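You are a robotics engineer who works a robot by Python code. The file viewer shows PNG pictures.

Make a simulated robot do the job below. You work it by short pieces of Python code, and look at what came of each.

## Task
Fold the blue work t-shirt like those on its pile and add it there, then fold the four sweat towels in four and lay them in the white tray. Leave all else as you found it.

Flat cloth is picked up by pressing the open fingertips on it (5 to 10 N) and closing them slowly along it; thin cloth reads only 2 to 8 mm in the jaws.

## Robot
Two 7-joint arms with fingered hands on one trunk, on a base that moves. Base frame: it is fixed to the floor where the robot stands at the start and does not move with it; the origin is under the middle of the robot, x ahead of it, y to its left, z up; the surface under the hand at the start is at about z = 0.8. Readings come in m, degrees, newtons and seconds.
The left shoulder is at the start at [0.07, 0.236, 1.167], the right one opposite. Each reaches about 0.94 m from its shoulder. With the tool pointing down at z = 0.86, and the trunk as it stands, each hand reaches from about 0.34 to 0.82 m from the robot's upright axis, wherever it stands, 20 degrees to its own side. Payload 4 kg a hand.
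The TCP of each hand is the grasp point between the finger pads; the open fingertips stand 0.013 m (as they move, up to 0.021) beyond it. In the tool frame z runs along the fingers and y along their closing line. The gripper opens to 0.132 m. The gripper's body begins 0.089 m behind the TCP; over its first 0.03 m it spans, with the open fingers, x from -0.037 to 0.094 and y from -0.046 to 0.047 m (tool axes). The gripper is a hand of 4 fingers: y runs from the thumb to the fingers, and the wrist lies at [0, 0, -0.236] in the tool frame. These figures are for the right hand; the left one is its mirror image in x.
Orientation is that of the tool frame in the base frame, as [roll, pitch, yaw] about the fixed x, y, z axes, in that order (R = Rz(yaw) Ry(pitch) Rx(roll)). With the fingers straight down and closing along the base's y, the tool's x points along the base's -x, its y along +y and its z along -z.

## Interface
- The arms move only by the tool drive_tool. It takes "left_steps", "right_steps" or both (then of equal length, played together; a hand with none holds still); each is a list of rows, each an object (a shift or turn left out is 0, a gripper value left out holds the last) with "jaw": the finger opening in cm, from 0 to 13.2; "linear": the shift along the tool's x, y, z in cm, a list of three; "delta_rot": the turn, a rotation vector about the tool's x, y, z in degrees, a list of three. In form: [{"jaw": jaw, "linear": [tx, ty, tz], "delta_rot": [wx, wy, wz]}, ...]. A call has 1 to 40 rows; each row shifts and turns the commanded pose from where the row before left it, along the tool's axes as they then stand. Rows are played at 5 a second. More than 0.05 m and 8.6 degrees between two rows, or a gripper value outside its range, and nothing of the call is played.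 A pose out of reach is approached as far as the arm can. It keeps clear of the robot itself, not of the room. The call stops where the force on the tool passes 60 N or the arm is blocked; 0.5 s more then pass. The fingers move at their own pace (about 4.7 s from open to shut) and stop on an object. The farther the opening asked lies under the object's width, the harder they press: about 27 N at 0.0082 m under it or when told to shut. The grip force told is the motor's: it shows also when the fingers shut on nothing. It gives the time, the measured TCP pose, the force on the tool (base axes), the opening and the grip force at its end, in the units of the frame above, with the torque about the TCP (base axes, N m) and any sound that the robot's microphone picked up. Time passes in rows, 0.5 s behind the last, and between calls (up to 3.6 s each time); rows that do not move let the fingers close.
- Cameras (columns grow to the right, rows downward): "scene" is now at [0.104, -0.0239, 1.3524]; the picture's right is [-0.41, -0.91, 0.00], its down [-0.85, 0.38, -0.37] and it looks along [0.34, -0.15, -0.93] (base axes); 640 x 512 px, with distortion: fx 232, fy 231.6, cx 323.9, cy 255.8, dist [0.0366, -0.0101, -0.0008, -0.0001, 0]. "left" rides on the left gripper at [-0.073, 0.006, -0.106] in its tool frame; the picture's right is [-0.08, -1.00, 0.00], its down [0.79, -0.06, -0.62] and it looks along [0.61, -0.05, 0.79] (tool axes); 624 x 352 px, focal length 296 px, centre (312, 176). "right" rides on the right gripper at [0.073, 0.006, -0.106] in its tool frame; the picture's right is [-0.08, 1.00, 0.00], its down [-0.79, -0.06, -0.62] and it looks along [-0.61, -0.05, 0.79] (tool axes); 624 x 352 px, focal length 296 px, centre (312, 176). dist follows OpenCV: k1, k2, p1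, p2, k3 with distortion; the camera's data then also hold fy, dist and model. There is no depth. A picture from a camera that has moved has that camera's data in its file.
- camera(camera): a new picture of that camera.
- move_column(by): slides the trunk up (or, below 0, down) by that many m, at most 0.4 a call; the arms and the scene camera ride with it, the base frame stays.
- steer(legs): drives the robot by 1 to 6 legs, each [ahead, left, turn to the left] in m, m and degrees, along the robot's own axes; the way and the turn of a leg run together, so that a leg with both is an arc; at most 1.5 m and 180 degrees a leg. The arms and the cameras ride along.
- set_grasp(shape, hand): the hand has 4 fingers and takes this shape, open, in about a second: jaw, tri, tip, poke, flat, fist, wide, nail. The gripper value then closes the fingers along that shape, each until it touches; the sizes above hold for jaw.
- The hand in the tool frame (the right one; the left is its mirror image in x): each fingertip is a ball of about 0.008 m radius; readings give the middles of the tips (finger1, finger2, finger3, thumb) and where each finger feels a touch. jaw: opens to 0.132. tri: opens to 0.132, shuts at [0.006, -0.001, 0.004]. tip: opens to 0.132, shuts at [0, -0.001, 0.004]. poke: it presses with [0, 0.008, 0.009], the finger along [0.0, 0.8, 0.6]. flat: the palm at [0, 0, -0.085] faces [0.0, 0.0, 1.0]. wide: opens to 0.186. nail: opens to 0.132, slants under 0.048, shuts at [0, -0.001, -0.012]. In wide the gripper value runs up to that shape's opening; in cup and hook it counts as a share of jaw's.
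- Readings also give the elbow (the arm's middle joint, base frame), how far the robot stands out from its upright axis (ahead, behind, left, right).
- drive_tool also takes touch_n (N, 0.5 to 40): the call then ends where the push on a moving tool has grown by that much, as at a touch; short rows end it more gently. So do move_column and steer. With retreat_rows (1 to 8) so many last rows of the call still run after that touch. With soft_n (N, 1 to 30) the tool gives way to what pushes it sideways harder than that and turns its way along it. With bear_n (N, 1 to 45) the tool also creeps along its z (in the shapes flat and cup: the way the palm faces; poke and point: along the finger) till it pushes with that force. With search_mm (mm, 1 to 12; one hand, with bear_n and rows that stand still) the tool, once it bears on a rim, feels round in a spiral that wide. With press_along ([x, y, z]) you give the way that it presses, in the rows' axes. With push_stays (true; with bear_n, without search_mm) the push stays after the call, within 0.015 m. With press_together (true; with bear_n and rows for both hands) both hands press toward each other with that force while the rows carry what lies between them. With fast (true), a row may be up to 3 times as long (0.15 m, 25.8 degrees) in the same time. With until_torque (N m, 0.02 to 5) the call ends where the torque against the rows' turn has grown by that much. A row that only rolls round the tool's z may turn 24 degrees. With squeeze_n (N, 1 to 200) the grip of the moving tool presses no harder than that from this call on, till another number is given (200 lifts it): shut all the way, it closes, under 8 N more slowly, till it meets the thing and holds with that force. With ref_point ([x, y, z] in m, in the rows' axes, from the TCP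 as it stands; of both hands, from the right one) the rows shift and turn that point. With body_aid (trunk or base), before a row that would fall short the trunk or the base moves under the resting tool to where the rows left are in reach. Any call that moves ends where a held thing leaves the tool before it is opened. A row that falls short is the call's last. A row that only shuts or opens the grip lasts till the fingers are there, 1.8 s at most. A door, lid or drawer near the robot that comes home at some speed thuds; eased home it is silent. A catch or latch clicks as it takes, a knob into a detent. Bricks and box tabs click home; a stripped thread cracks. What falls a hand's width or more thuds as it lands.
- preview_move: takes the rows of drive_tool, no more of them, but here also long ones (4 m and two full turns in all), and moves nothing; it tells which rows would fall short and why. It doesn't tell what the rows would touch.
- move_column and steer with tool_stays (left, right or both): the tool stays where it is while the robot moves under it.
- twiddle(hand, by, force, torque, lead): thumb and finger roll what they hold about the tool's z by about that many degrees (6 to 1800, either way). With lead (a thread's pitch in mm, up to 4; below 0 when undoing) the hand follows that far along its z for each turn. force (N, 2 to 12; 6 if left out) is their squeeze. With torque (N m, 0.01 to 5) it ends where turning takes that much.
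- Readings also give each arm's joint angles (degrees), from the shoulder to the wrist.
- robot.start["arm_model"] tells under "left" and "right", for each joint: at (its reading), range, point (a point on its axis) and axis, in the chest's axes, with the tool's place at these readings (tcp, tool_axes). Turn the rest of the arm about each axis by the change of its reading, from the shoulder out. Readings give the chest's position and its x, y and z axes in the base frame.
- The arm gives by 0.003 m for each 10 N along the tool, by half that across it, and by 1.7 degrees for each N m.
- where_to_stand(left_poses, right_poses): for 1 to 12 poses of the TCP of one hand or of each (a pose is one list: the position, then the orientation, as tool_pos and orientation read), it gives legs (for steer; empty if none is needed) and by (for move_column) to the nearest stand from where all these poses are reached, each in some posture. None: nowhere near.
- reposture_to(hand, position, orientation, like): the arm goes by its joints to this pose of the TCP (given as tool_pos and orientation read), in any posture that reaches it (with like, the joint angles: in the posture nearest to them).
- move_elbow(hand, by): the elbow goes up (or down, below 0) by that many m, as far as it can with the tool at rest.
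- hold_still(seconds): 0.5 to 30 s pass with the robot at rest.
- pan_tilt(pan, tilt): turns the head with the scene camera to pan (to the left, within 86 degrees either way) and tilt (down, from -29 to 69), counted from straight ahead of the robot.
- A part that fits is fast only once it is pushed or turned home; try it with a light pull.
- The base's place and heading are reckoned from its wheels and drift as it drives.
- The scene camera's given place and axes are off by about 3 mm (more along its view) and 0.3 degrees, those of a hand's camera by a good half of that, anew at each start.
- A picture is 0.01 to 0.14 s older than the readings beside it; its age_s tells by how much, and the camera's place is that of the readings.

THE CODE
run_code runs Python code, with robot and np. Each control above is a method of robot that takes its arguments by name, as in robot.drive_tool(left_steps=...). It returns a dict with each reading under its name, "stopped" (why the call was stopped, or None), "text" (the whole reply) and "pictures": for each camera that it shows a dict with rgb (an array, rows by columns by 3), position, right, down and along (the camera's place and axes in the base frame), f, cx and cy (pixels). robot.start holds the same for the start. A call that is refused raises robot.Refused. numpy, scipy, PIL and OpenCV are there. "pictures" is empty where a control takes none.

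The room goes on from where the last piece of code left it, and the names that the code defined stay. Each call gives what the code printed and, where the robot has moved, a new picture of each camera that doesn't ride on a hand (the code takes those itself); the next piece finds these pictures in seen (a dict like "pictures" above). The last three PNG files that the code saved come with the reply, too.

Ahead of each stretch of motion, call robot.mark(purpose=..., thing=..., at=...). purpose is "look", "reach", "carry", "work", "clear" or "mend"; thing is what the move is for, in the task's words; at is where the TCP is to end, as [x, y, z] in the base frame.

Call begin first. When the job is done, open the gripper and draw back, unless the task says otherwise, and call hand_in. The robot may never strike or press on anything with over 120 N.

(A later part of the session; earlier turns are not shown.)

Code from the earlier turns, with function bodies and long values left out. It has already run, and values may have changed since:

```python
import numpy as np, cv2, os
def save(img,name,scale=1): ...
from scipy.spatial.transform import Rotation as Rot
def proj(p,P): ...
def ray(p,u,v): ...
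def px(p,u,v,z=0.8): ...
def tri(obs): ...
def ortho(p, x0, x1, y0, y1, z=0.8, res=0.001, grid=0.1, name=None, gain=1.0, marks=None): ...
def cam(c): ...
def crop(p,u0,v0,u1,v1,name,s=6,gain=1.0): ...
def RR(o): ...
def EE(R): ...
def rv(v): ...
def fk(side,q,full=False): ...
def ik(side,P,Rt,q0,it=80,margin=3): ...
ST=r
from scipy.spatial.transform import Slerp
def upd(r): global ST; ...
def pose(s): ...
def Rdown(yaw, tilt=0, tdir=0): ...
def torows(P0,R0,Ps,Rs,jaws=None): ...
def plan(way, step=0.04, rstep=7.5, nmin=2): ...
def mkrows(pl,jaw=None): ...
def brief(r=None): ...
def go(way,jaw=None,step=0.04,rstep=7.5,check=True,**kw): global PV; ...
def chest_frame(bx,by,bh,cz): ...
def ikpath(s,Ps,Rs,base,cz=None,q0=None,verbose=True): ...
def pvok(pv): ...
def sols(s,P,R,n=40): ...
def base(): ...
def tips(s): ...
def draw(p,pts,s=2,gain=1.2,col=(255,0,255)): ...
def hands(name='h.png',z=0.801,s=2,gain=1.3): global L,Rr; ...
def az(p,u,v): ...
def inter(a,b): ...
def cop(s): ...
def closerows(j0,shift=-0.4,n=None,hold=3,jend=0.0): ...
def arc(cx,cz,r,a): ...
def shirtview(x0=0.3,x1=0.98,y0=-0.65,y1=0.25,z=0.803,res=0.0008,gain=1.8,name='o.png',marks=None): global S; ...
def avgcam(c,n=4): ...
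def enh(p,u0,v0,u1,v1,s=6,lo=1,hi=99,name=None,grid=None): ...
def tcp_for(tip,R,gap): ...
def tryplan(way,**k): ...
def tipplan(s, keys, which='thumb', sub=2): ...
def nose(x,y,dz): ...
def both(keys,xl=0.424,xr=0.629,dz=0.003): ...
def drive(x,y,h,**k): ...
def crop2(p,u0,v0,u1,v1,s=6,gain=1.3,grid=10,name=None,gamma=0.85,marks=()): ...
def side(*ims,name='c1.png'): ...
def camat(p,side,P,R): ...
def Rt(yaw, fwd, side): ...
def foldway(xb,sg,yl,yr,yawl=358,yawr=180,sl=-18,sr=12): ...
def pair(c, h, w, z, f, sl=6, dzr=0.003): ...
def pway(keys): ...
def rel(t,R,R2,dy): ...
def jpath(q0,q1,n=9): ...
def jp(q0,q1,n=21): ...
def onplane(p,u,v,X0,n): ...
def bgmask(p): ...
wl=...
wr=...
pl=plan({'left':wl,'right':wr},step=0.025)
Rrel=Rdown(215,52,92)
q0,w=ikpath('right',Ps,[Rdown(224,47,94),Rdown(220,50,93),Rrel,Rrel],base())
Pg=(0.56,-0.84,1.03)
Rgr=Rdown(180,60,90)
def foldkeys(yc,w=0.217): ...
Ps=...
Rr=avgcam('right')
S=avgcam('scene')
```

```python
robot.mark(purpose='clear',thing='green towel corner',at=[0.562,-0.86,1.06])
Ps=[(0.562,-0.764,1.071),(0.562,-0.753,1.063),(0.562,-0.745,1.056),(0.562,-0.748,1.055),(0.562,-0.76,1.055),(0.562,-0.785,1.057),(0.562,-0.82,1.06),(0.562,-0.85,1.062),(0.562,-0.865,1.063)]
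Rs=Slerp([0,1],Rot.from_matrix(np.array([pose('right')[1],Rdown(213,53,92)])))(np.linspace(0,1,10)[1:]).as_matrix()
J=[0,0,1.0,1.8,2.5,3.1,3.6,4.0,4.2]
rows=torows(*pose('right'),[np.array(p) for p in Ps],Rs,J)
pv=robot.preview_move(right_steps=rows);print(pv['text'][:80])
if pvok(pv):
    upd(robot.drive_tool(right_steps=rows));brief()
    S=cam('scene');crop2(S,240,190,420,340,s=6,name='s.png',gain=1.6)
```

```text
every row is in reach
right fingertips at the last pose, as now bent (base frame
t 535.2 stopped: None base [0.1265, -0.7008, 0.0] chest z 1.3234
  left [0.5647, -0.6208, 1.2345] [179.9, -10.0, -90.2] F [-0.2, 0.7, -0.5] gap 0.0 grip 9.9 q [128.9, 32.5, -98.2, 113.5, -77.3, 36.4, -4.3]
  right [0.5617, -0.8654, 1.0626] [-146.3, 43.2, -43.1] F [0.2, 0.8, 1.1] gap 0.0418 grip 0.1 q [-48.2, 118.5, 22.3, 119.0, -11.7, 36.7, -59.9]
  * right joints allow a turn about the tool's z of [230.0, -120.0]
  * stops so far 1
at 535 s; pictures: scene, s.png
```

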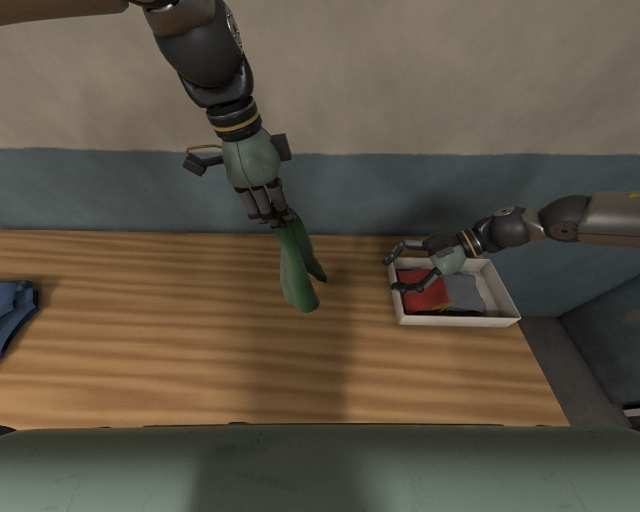

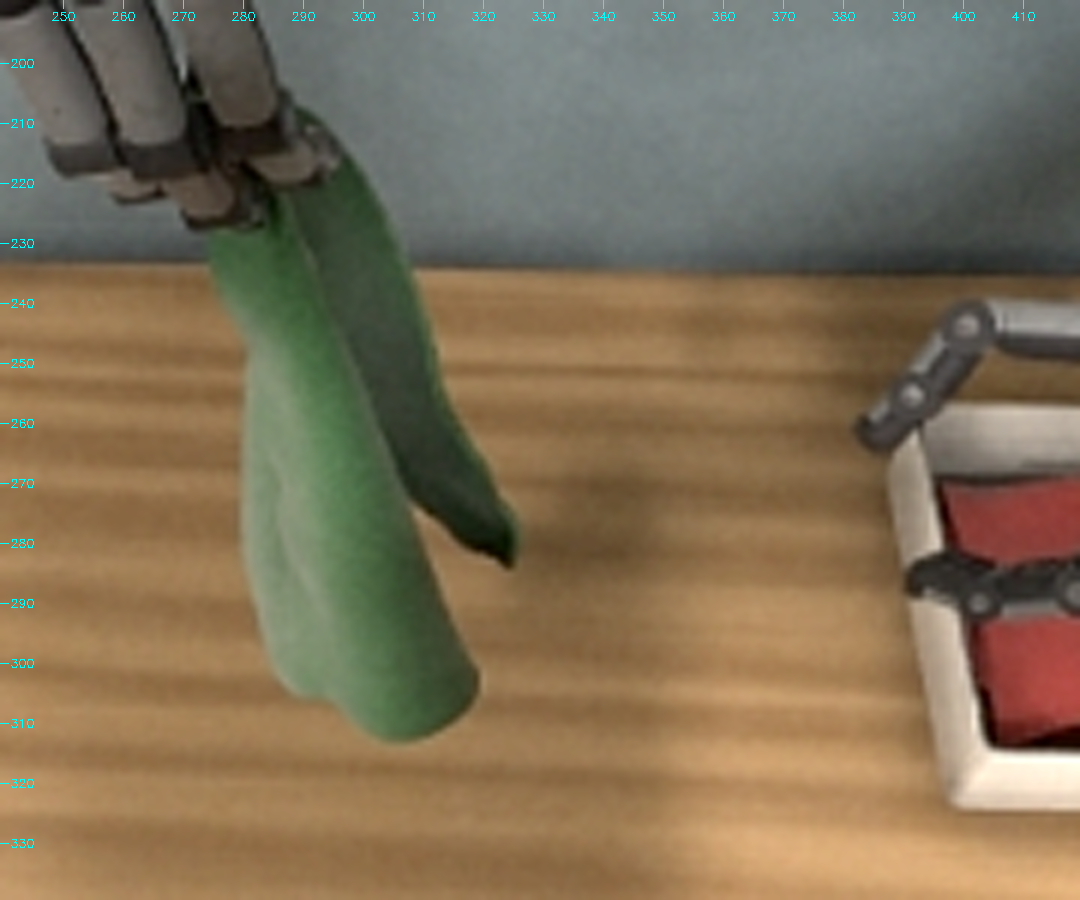

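```python
S=avgcam('scene');Rr=avgcam('right')
crop2(S,260,200,360,330,s=7,name='s.png',gain=1.6)
save(draw(Rr,[],2,1.5),'r.png')
for z in (0.99,1.0,1.02):
    X=px(S,325,284,z);print(X,np.linalg.norm(X-pose('left')[0]),proj(Rr,X))
q1,w=ikpath('right',[(0.57,-0.81,1.03)],[Rdown(180,60,90)],base(),q0=np.array([70,70,-88,120,-33,25,-43.]))
K=foldkeys(-0.75)
_=ikpath('right',[(0.57,-0.69,1.02),(0.57,-0.78,1.05)]+[k[1][0] for k in K],[Rdown(180,60,90),Rdown(180,35,90)]+[k[1][1] for k in K],base(),q0=q1)
c,Rb=chest_frame(*base(),ST['chest position'][2]);jpath(np.array(ST['right_joint angles']),q1)
```

```text
[ 0.5728617  -0.70144611  0.99      ] 0.2575862153910722 [275.0377016   78.98001314]
[ 0.5668453  -0.70139319  1.        ] 0.24797200316640375 [277.11939117  91.38634767]
[ 0.55481252 -0.70128735  1.02      ] 0.22931686629890846 [281.21392083 115.78869146]
right [ 0.57 -0.81  1.03] [ 69.  69. -88. 117. -33.  27. -38.] 0.0
right [ 0.57 -0.69  1.02] [ 67.  53. -88. 117. -29.  12. -31.] 0.0
right [ 0.57 -0.78  1.05] [ 86.  55. -88. 123. -58.  10. -20.] 0.0
right [ 0.565 -0.858  1.123] [115.  44. -99. 123. -81.  21.  -9.] 0.0001
right [ 0.575 -0.858  1.093] [ 111.   43. -101.  121.  -79.   16.  -11.] 0.0
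right [ 0.63  -0.858  1.065] [ 108.   37. -105.  105.  -78.   19.  -22.] 0.0
right [ 0.7   -0.858  1.018] [ 102.   28. -110.   83.  -76.   21.  -35.] 0.0
right [ 0.775 -0.858  0.953] [  95.   20. -115.   65.  -67.   18.  -43.] 0.0
right [ 0.76  -0.858  0.915] [  91.   36. -115.   97.  -47.  -21.  -33.] 0.0
right [ 0.71  -0.858  0.883] [  87.   40. -119.  108.  -39.  -37.  -34.] 0.0
right [ 0.66  -0.858  0.857] [  82.   42. -125.  116.  -23.  -52.  -42.] 0.0
right [ 0.61  -0.858  0.837] [  81.   38. -144.  120.   13.  -64.  -61.] 0.0001
[ 0.567 -0.869  1.064] [-0.03  0.79 -0.61]
[ 0.582 -0.931  1.068] [ 0.11  0.77 -0.63]
[ 0.586 -0.971  1.067] [ 0.21  0.76 -0.61]
[ 0.586 -0.984  1.06 ] [ 0.28  0.77 -0.57]
[ 0.586 -0.972  1.051] [ 0.3   0.8  -0.52]
[ 0.586 -0.939  1.042] [ 0.27  0.84 -0.47]
[ 0.585 -0.894  1.037] [ 0.21  0.87 -0.44]
[ 0.58  -0.847  1.034] [ 0.11  0.89 -0.45]
[ 0.57 -0.81  1.03] [-0.    0.87 -0.5 ]
at 539 s; pictures: s.png, r.png
```

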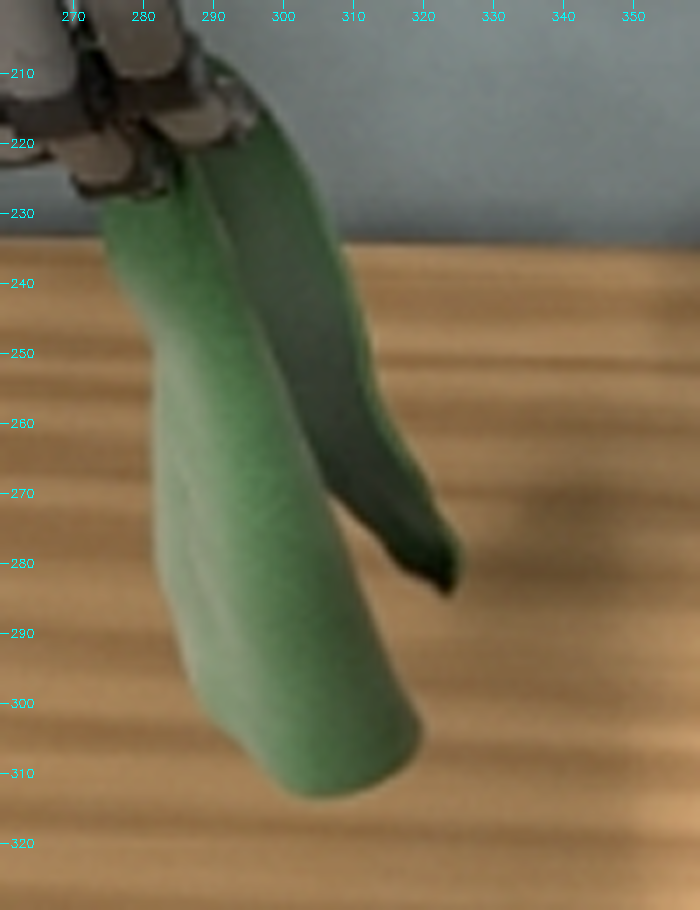

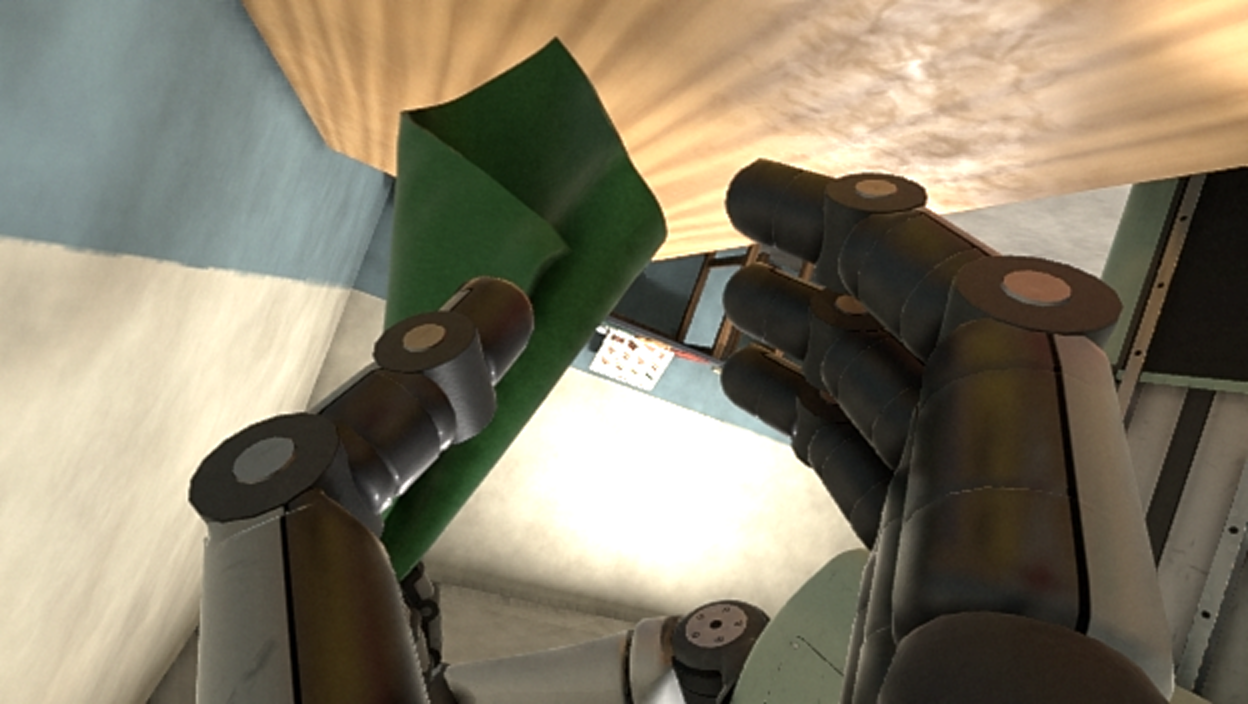

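```python
Rr0=Rr;S0=S
A,e=tri([(S,324+1.2,284+1.5),(Rr,284,124)]);print(A,e)
Pp=np.array([0.545,-0.795,1.05]);Rp=Rdown(168,58,78)
q1,w=ikpath('right',[Pp],[Rp],base(),q0=np.array([70,70,-88,120,-33,25,-43.]))
jpath(np.array(ST['right_joint angles']),q1,5)
robot.mark(purpose='reach',thing='green towel corner',at=[0.565,-0.68,1.025])
try:
    r=upd(robot.reposture_to(hand='right',position=Pp.tolist(),orientation=EE(Rp).tolist(),like=[float(x) for x in q1]));brief()
except robot.Refused as ex: print('refused',ex)
S=avgcam('scene');Rr=avgcam('right')
crop2(S,260,200,400,330,s=7,name='s.png',gain=1.6)
save(draw(Rr,[A],2,1.7),'r.png')
```

```text
[ 0.54841573 -0.70146959  1.02566769] [array([-0.1, -0.5]), array([ 1.2, -0.2])]
right [ 0.545 -0.795  1.05 ] [ 67.  75. -87. 132. -27.  10. -27.] 0.0
[ 0.567 -0.869  1.064] [-0.03  0.79 -0.61]
[ 0.58  -0.953  1.067] [ 0.22  0.74 -0.63]
[ 0.577 -0.95   1.058] [ 0.34  0.75 -0.56]
[ 0.569 -0.878  1.052] [ 0.31  0.81 -0.5 ]
[ 0.545 -0.795  1.05 ] [ 0.18  0.83 -0.53]
t 544.4 stopped: None base [0.1264, -0.7008, 0.0] chest z 1.3237
  left [0.5646, -0.6208, 1.2344] [179.9, -10.0, -90.2] F [-0.2, 0.8, -0.4] gap 0.0 grip 9.8 q [128.9, 32.5, -98.2, 113.5, -77.2, 36.4, -4.3]
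  right [0.5452, -0.7948, 1.0499] [180.0, 58.3, -102.1] F [0.3, 0.5, 1.1] gap 0.0418 grip 0.2 q [63.6, 75.5, -82.7, 131.0, -28.1, 10.4, -27.4]
  * stops so far 1
at 544 s; pictures: scene, s.png, r.png
```

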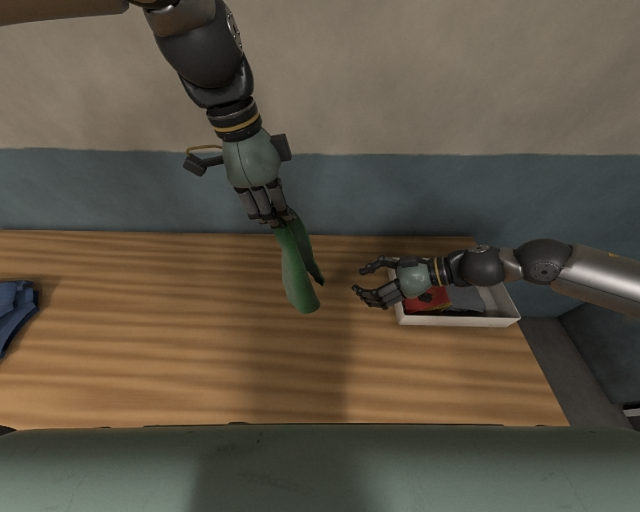

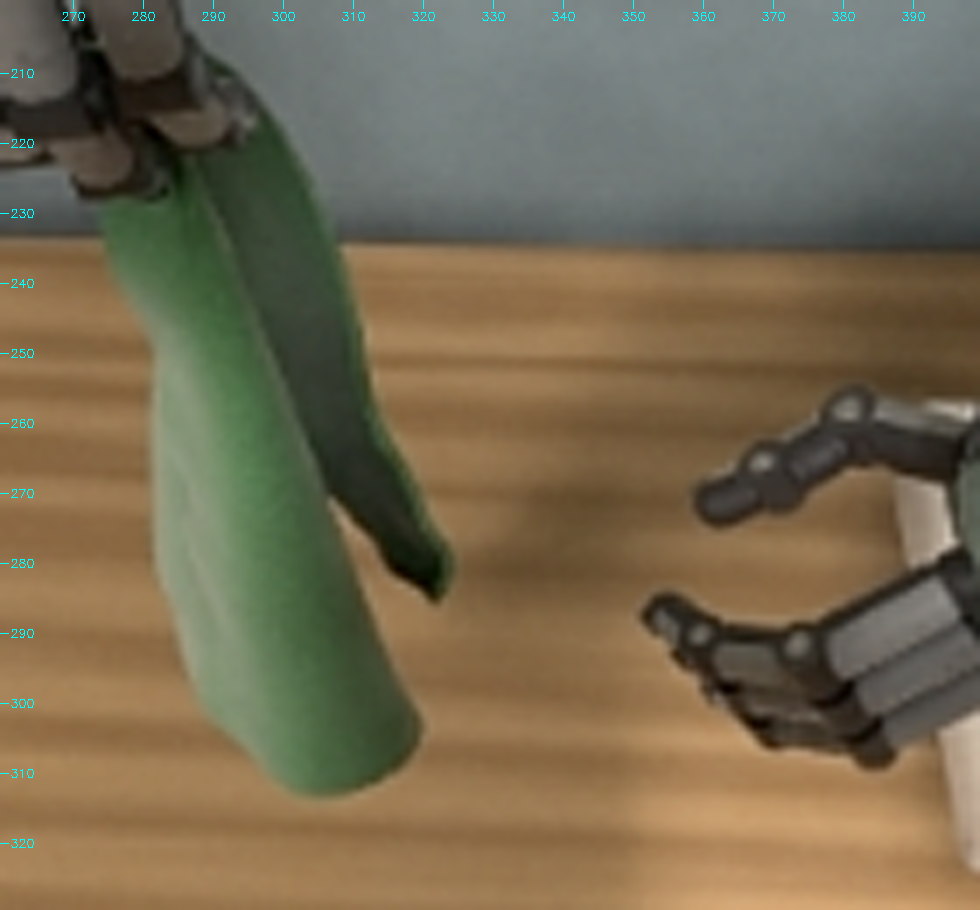

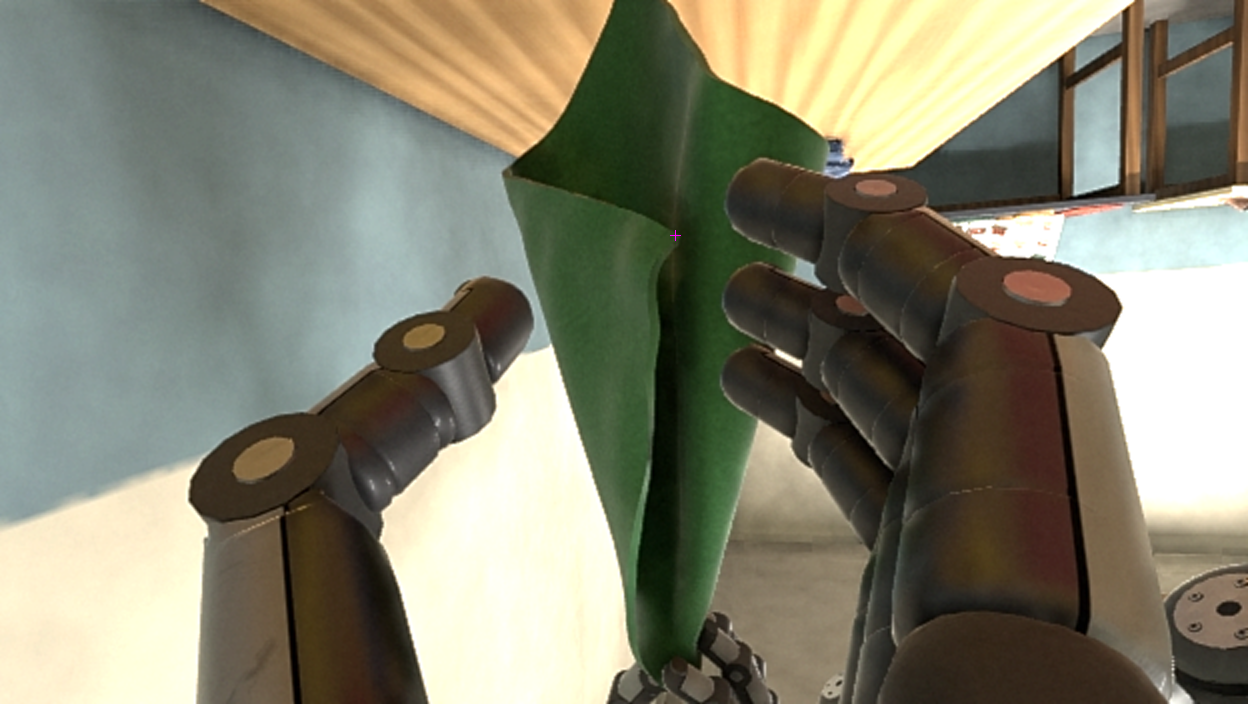

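```python
S=avgcam('scene');Rr=avgcam('right')
crop2(S,290,240,340,320,s=12,name='s.png',gain=1.9,grid=5)
crop2(Rr,240,50,420,250,s=5,name='r.png',gain=2.2)
for (u,v) in [(339,119),(320,107),(290,96),(255,87),(329,135),(328,170),(326,220),(412,72),(398,135)]:
    d=ray(Rr,u,v);print((u,v))
    print('   ',[ (np.round(Rr['position']+t_*d,3).tolist(),np.round(proj(S,Rr['position']+t_*d)-[1.2,1.5],1).tolist()) for t_ in (0.22,0.23,0.24,0.25,0.27,0.29,0.31)])
t=tips('right');print(np.round(proj(S,t),1))
```

```text
(339, 119)
    [([0.547, -0.703, 1.027], [324.6, 283.7]), ([0.549, -0.694, 1.027], [320.7, 283.3]), ([0.55, -0.684, 1.026], [316.8, 283.0]), ([0.552, -0.674, 1.025], [312.8, 282.6]), ([0.555, -0.654, 1.024], [305.1, 281.8]), ([0.558, -0.634, 1.022], [297.4, 281.1]), ([0.561, -0.615, 1.021], [289.8, 280.3])]
(320, 107)
    [([0.56, -0.707, 1.018], [325.9, 281.3]), ([0.562, -0.697, 1.017], [322.1, 280.8]), ([0.564, -0.687, 1.016], [318.3, 280.4]), ([0.566, -0.678, 1.014], [314.6, 279.9]), ([0.57, -0.658, 1.012], [307.2, 279.0]), ([0.575, -0.639, 1.01], [299.9, 278.0]), ([0.579, -0.619, 1.007], [292.8, 277.1])]
(290, 96)
    [([0.58, -0.713, 1.009], [328.3, 276.6]), ([0.583, -0.704, 1.007], [324.8, 276.0]), ([0.586, -0.695, 1.006], [321.2, 275.3]), ([0.589, -0.685, 1.004], [317.7, 274.7]), ([0.595, -0.667, 1.001], [310.8, 273.4]), ([0.601, -0.648, 0.998], [304.1, 272.2]), ([0.607, -0.629, 0.995], [297.5, 271.0])]
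(255, 87)
    [([0.602, -0.723, 1.002], [331.8, 271.2]), ([0.606, -0.714, 1.0], [328.4, 270.3]), ([0.61, -0.705, 0.998], [325.2, 269.5]), ([0.614, -0.696, 0.996], [321.9, 268.7]), ([0.622, -0.679, 0.992], [315.6, 267.1]), ([0.63, -0.661, 0.989], [309.4, 265.5]), ([0.638, -0.643, 0.985], [303.3, 264.0])]
(329, 135)
    [([0.555, -0.704, 1.038], [325.0, 278.7]), ([0.557, -0.694, 1.038], [321.0, 278.1]), ([0.559, -0.685, 1.038], [317.1, 277.5]), ([0.561, -0.675, 1.038], [313.2, 276.9]), ([0.565, -0.655, 1.037], [305.4, 275.7]), ([0.568, -0.636, 1.037], [297.6, 274.5]), ([0.572, -0.616, 1.036], [290.0, 273.3])]
(328, 170)
    [([0.557, -0.706, 1.064], [325.6, 272.3]), ([0.559, -0.696, 1.065], [321.5, 271.3]), ([0.561, -0.686, 1.066], [317.5, 270.4]), ([0.563, -0.676, 1.067], [313.4, 269.5]), ([0.567, -0.657, 1.069], [305.3, 267.7]), ([0.571, -0.637, 1.07], [297.3, 265.9]), ([0.575, -0.618, 1.072], [289.2, 264.1])]
(326, 220)
    [([0.559, -0.713, 1.1], [328.9, 262.6]), ([0.561, -0.703, 1.103], [324.7, 261.2]), ([0.564, -0.694, 1.105], [320.6, 259.8]), ([0.566, -0.684, 1.108], [316.4, 258.4]), ([0.57, -0.666, 1.113], [308.1, 255.5]), ([0.574, -0.647, 1.118], [299.7, 252.6]), ([0.578, -0.628, 1.123], [291.2, 249.8])]
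(412, 72)
    [([0.496, -0.705, 1.001], [325.3, 307.4]), ([0.495, -0.695, 0.999], [321.3, 308.1]), ([0.494, -0.685, 0.997], [317.3, 308.7]), ([0.494, -0.676, 0.995], [313.3, 309.3]), ([0.492, -0.656, 0.991], [305.4, 310.6]), ([0.491, -0.636, 0.987], [297.6, 311.8]), ([0.489, -0.617, 0.983], [289.8, 313.1])]
(398, 135)
    [([0.506, -0.7, 1.042], [323.4, 295.7]), ([0.506, -0.69, 1.042], [319.1, 295.8]), ([0.506, -0.68, 1.042], [314.8, 296.0]), ([0.505, -0.67, 1.042], [310.5, 296.1]), ([0.505, -0.65, 1.041], [301.9, 296.4]), ([0.504, -0.63, 1.041], [293.3, 296.6]), ([0.504, -0.61, 1.041], [284.7, 296.9])]
[[364.7 296.8]
 [360.7 291.9]
 [356.4 286.5]
 [363.7 271. ]]
at 544 s; pictures: s.png, r.png
```

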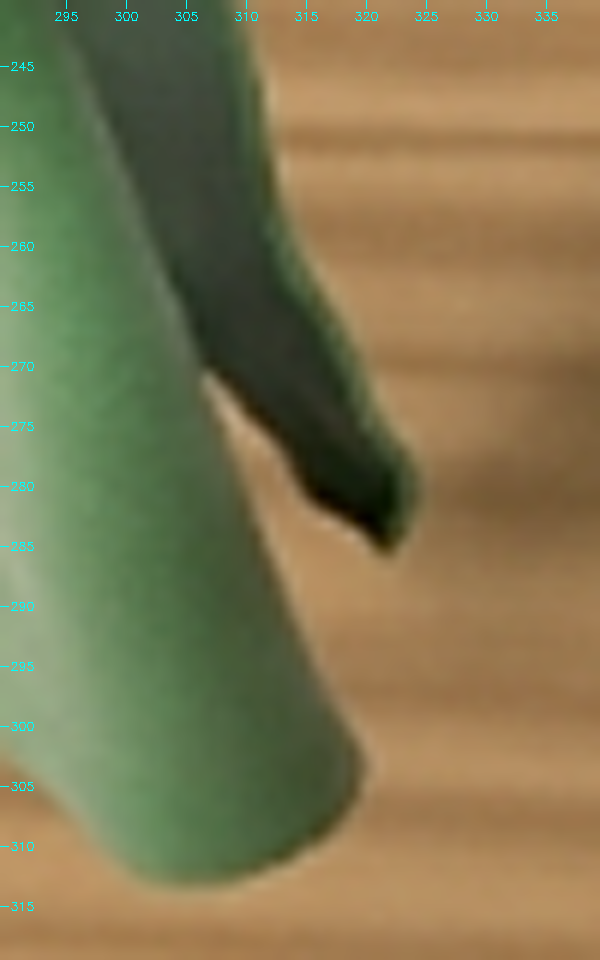

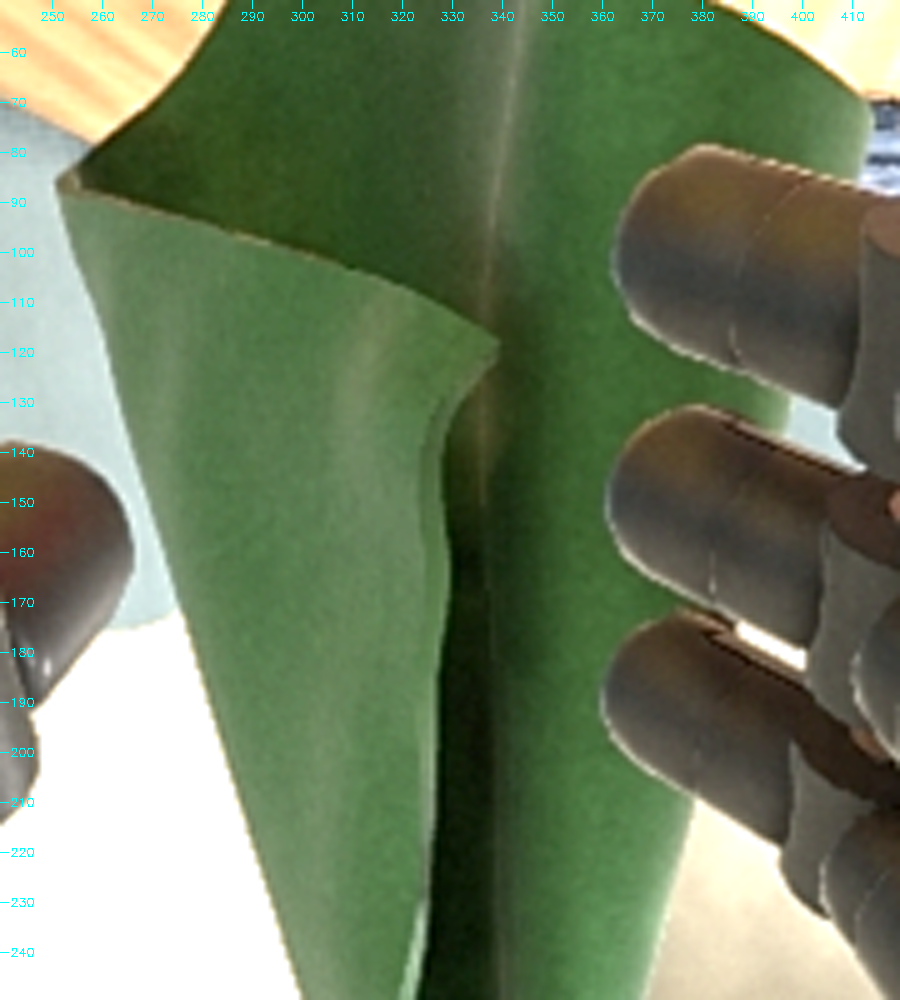

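```python
Rg=Rdown(161,70,71)
keys=[((0.527,-0.730,1.039),3.9,Rdown(163,67,73)),((0.533,-0.690,1.034),3.5,Rg),((0.549,-0.676,1.033),3.3,Rg),((0.566,-0.666,1.033),3.2,Rg)]
rows=tipplan('right',keys,'fingers',sub=3)
pv=robot.preview_move(right_steps=rows);print(pv['text'][:300])
if pvok(pv):
    upd(robot.drive_tool(right_steps=rows));brief()
    S=cam('scene');Rr=cam('right')
    t=tips('right');print(t)
    crop2(S,285,245,355,320,s=12,name='s.png',marks=t,gain=1.8,grid=5)
    crop2(Rr,200,20,470,260,s=4,name='r.png',marks=t,gain=2.0)
```

```text
every row is in reach
right fingertips at the last pose, as now bent (base frame): [[0.558, -0.672, 1.011], [0.561, -0.664, 1.032], [0.563, -0.657, 1.054], [0.617, -0.685, 1.033]]
t 547.1 stopped: None base [0.1265, -0.7008, 0.0] chest z 1.3233
  left [0.5649, -0.6205, 1.2344] [179.9, -10.0, -90.2] F [-0.1, 0.9, -0.3] gap 0.0 grip 10.2 q [129.0, 32.5, -98.2, 113.5, -77.3, 36.5, -4.3]
  right [0.5864, -0.6777, 1.0339] [-179.8, 69.6, -108.5] F [0.1, 0.5, 1.0] gap 0.033 grip 0.0 q [55.6, 56.6, -85.8, 124.3, -10.4, -3.9, -29.9]
  * right joints allow a turn about the tool's z of [210.0, -140.0]
  * stops so far 1
[[ 0.56117505 -0.67340201  1.01103519]
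 [ 0.56391042 -0.66523345  1.03247727]
 [ 0.5667575  -0.657671    1.05390653]
 [ 0.61252285 -0.68224431  1.03252676]]
at 547 s; pictures: scene, s.png, r.png
```

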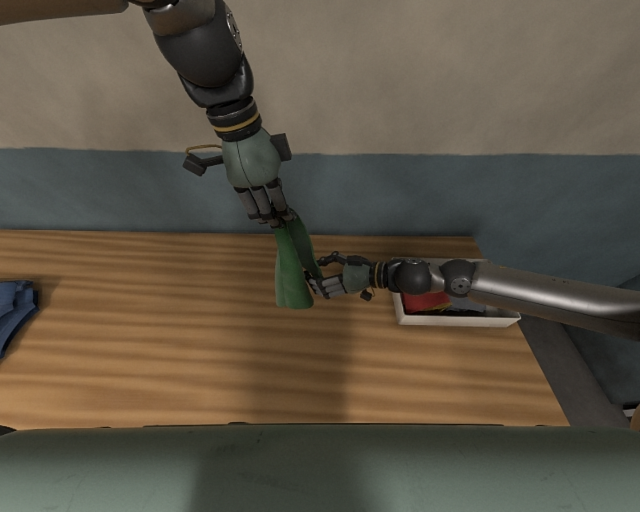

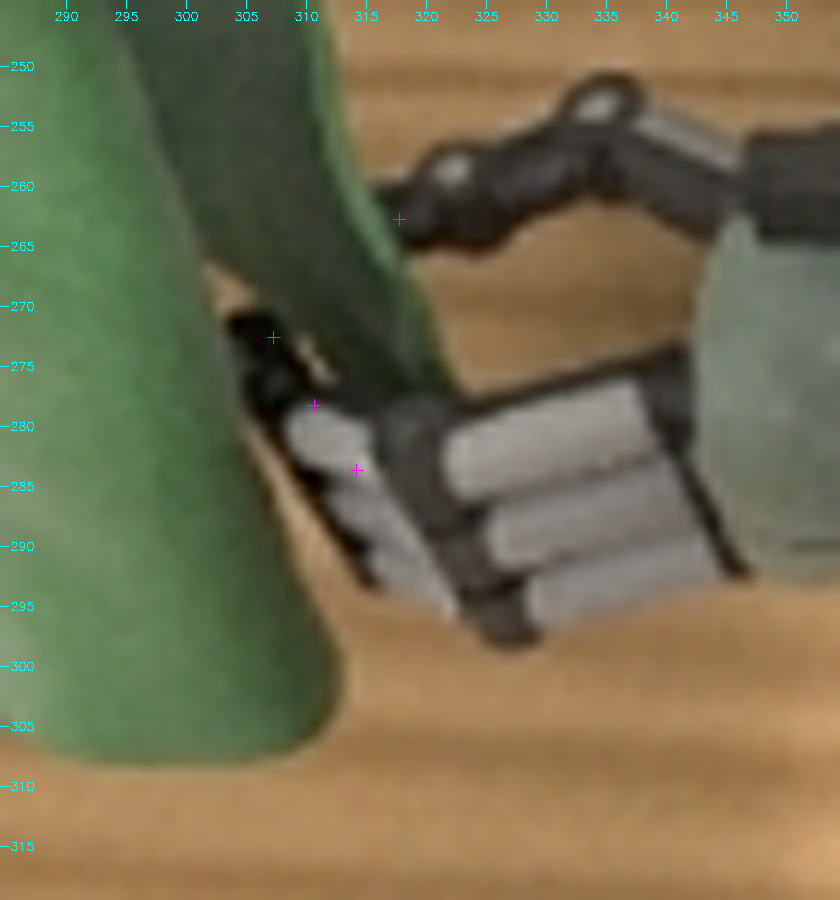

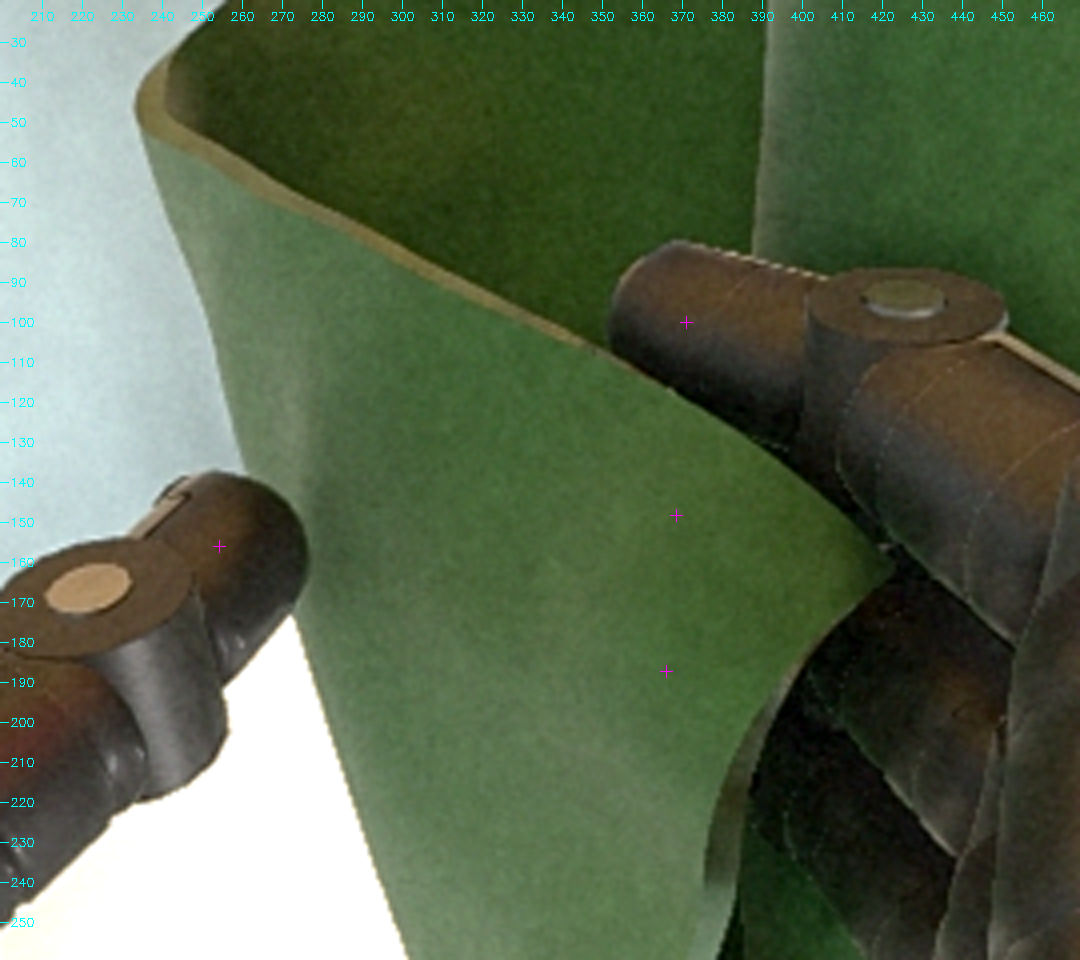

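```python
rows=closerows(3.2,shift=0.25,hold=4)
for r_ in rows[:5]: r_['linear'][2]=-0.08
upd(robot.drive_tool(right_steps=rows,squeeze_n=10));brief()
S=cam('scene');Rr=cam('right')
t=tips('right');print(t, np.linalg.norm(pose('left')[0]-pose('right')[0]))
crop2(S,285,245,355,320,s=12,name='s.png',marks=t,gain=1.8,grid=5)
crop2(Rr,200,20,470,300,s=4,name='r.png',marks=t,gain=2.0)
```

```text
t 551.2 stopped: None base [0.1264, -0.7008, 0.0] chest z 1.3233
  left [0.5647, -0.6206, 1.2345] [179.9, -10.0, -90.2] F [0.0, 0.9, -0.4] gap 0.0 grip 10.0 q [129.0, 32.5, -98.2, 113.5, -77.3, 36.5, -4.3]
  right [0.578, -0.6796, 1.0355] [-179.8, 69.6, -108.5] F [0.6, 0.8, 1.1] gap 0.0084 grip 10.2 q [55.1, 57.5, -85.8, 125.8, -10.1, -4.6, -30.2]
  * left_mean force [-0.13, 0.89, -0.36]
  * right_mean force [0.59, 0.68, 1.13]
  * right joints allow a turn about the tool's z of [200.0, -140.0]
  * stops so far 1
[[ 0.57048964 -0.68285151  1.01299395]
 [ 0.56855003 -0.67134359  1.03316982]
 [ 0.57495232 -0.66731007  1.0558509 ]
 [ 0.58632907 -0.68119307  1.03518566]] 0.20798771598342036
at 551 s; pictures: scene, s.png, r.png
```

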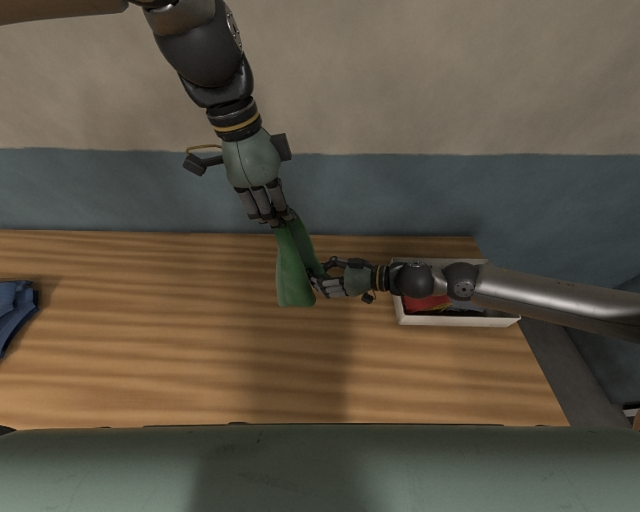

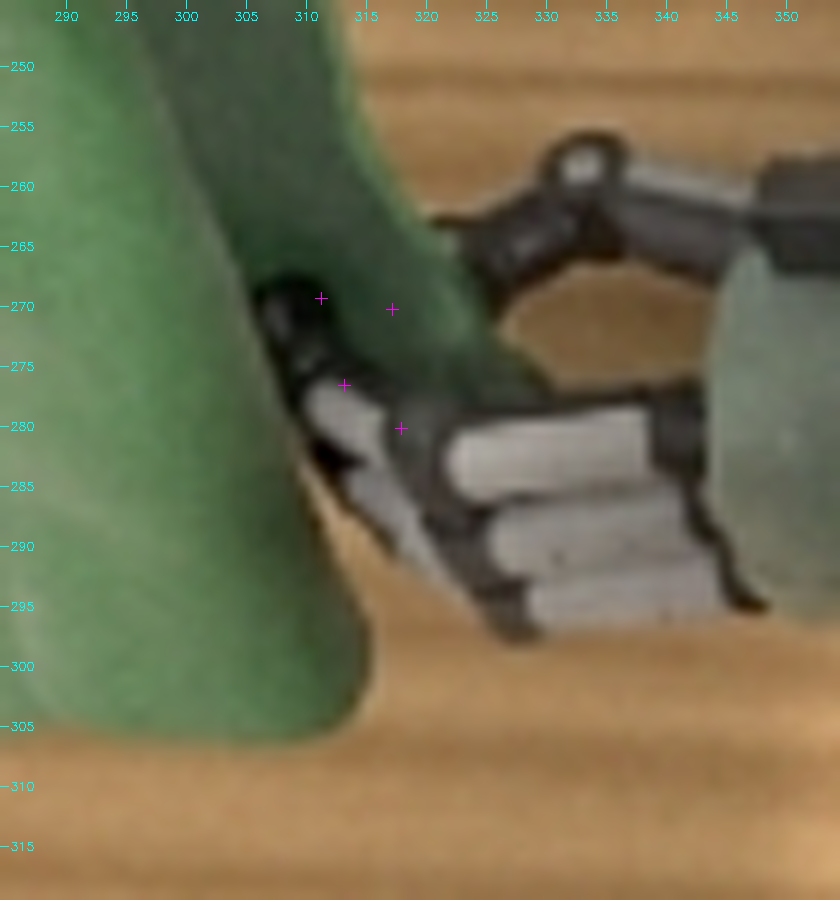

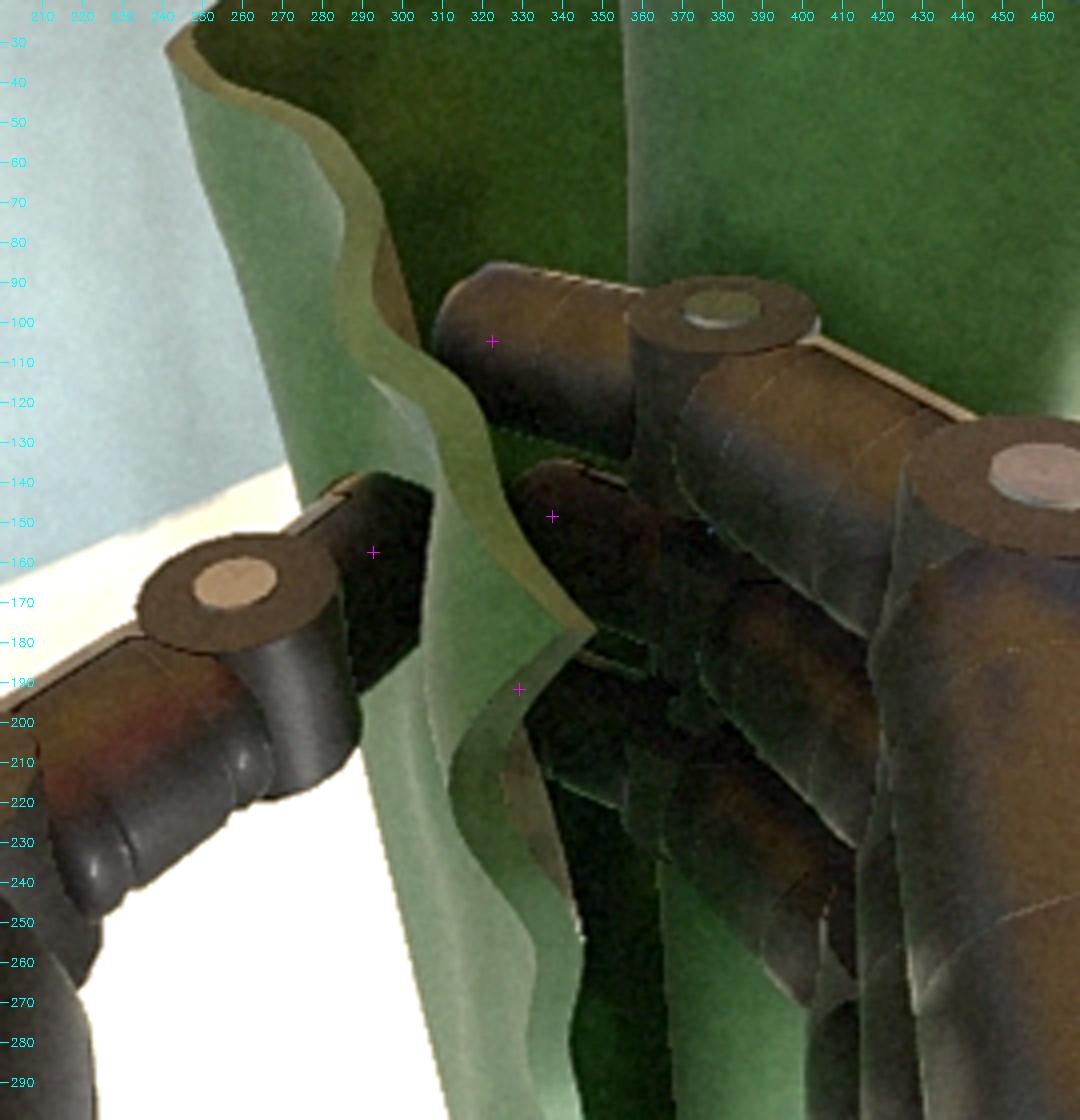

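```python
kl,kr=pair((0.565,-0.75),0,0.208,1.13,0)
wl=[((0.565,-0.628,1.205),Rdown(180,9,270)),((0.565,-0.638,1.165),Rdown(180,7,270)),kl]
wr=[((0.573,-0.755,1.055),Rdown(168,50,78)),((0.568,-0.822,1.09),Rdown(175,27,85)),kr]
pl=plan({'left':wl,'right':wr},step=0.025,rstep=6)
print(np.round(np.linalg.norm(pl['left'][0]-pl['right'][0],axis=1),3))
robot.mark(purpose='work',thing='green towel',at=list(map(float,kr[0])))
go({'left':wl,'right':wr},step=0.025,rstep=6);brief()
S=cam('scene');crop2(S,250,190,430,350,s=6,name='s.png',gain=1.6);hands(z=None,gain=1.6)
```

```text
[0.206 0.202 0.199 0.197 0.196 0.196 0.197 0.198 0.199 0.201 0.203 0.206
 0.208]
t 554.5 stopped: None base [0.1264, -0.7008, 0.0] chest z 1.3225
  left [0.5652, -0.6454, 1.1299] [-179.9, -6.1, -90.0] F [-0.2, 0.8, -0.2] gap 0.0 grip 9.8 q [124.1, 25.1, -108.8, 117.1, -65.9, 25.2, 3.7]
  right [0.5641, -0.8542, 1.1328] [-180.0, 6.2, -90.5] F [0.0, 0.1, 0.0] gap 0.0032 grip 9.6 q [115.3, 43.2, -97.8, 121.8, -82.2, 21.7, -9.5]
  * left joints allow a turn about the tool's z of [180.0, -170.0]
  * right joints allow a turn about the tool's z of [180.0, -160.0]
  * stops so far 1
at 555 s; pictures: scene, s.png, h.png
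```

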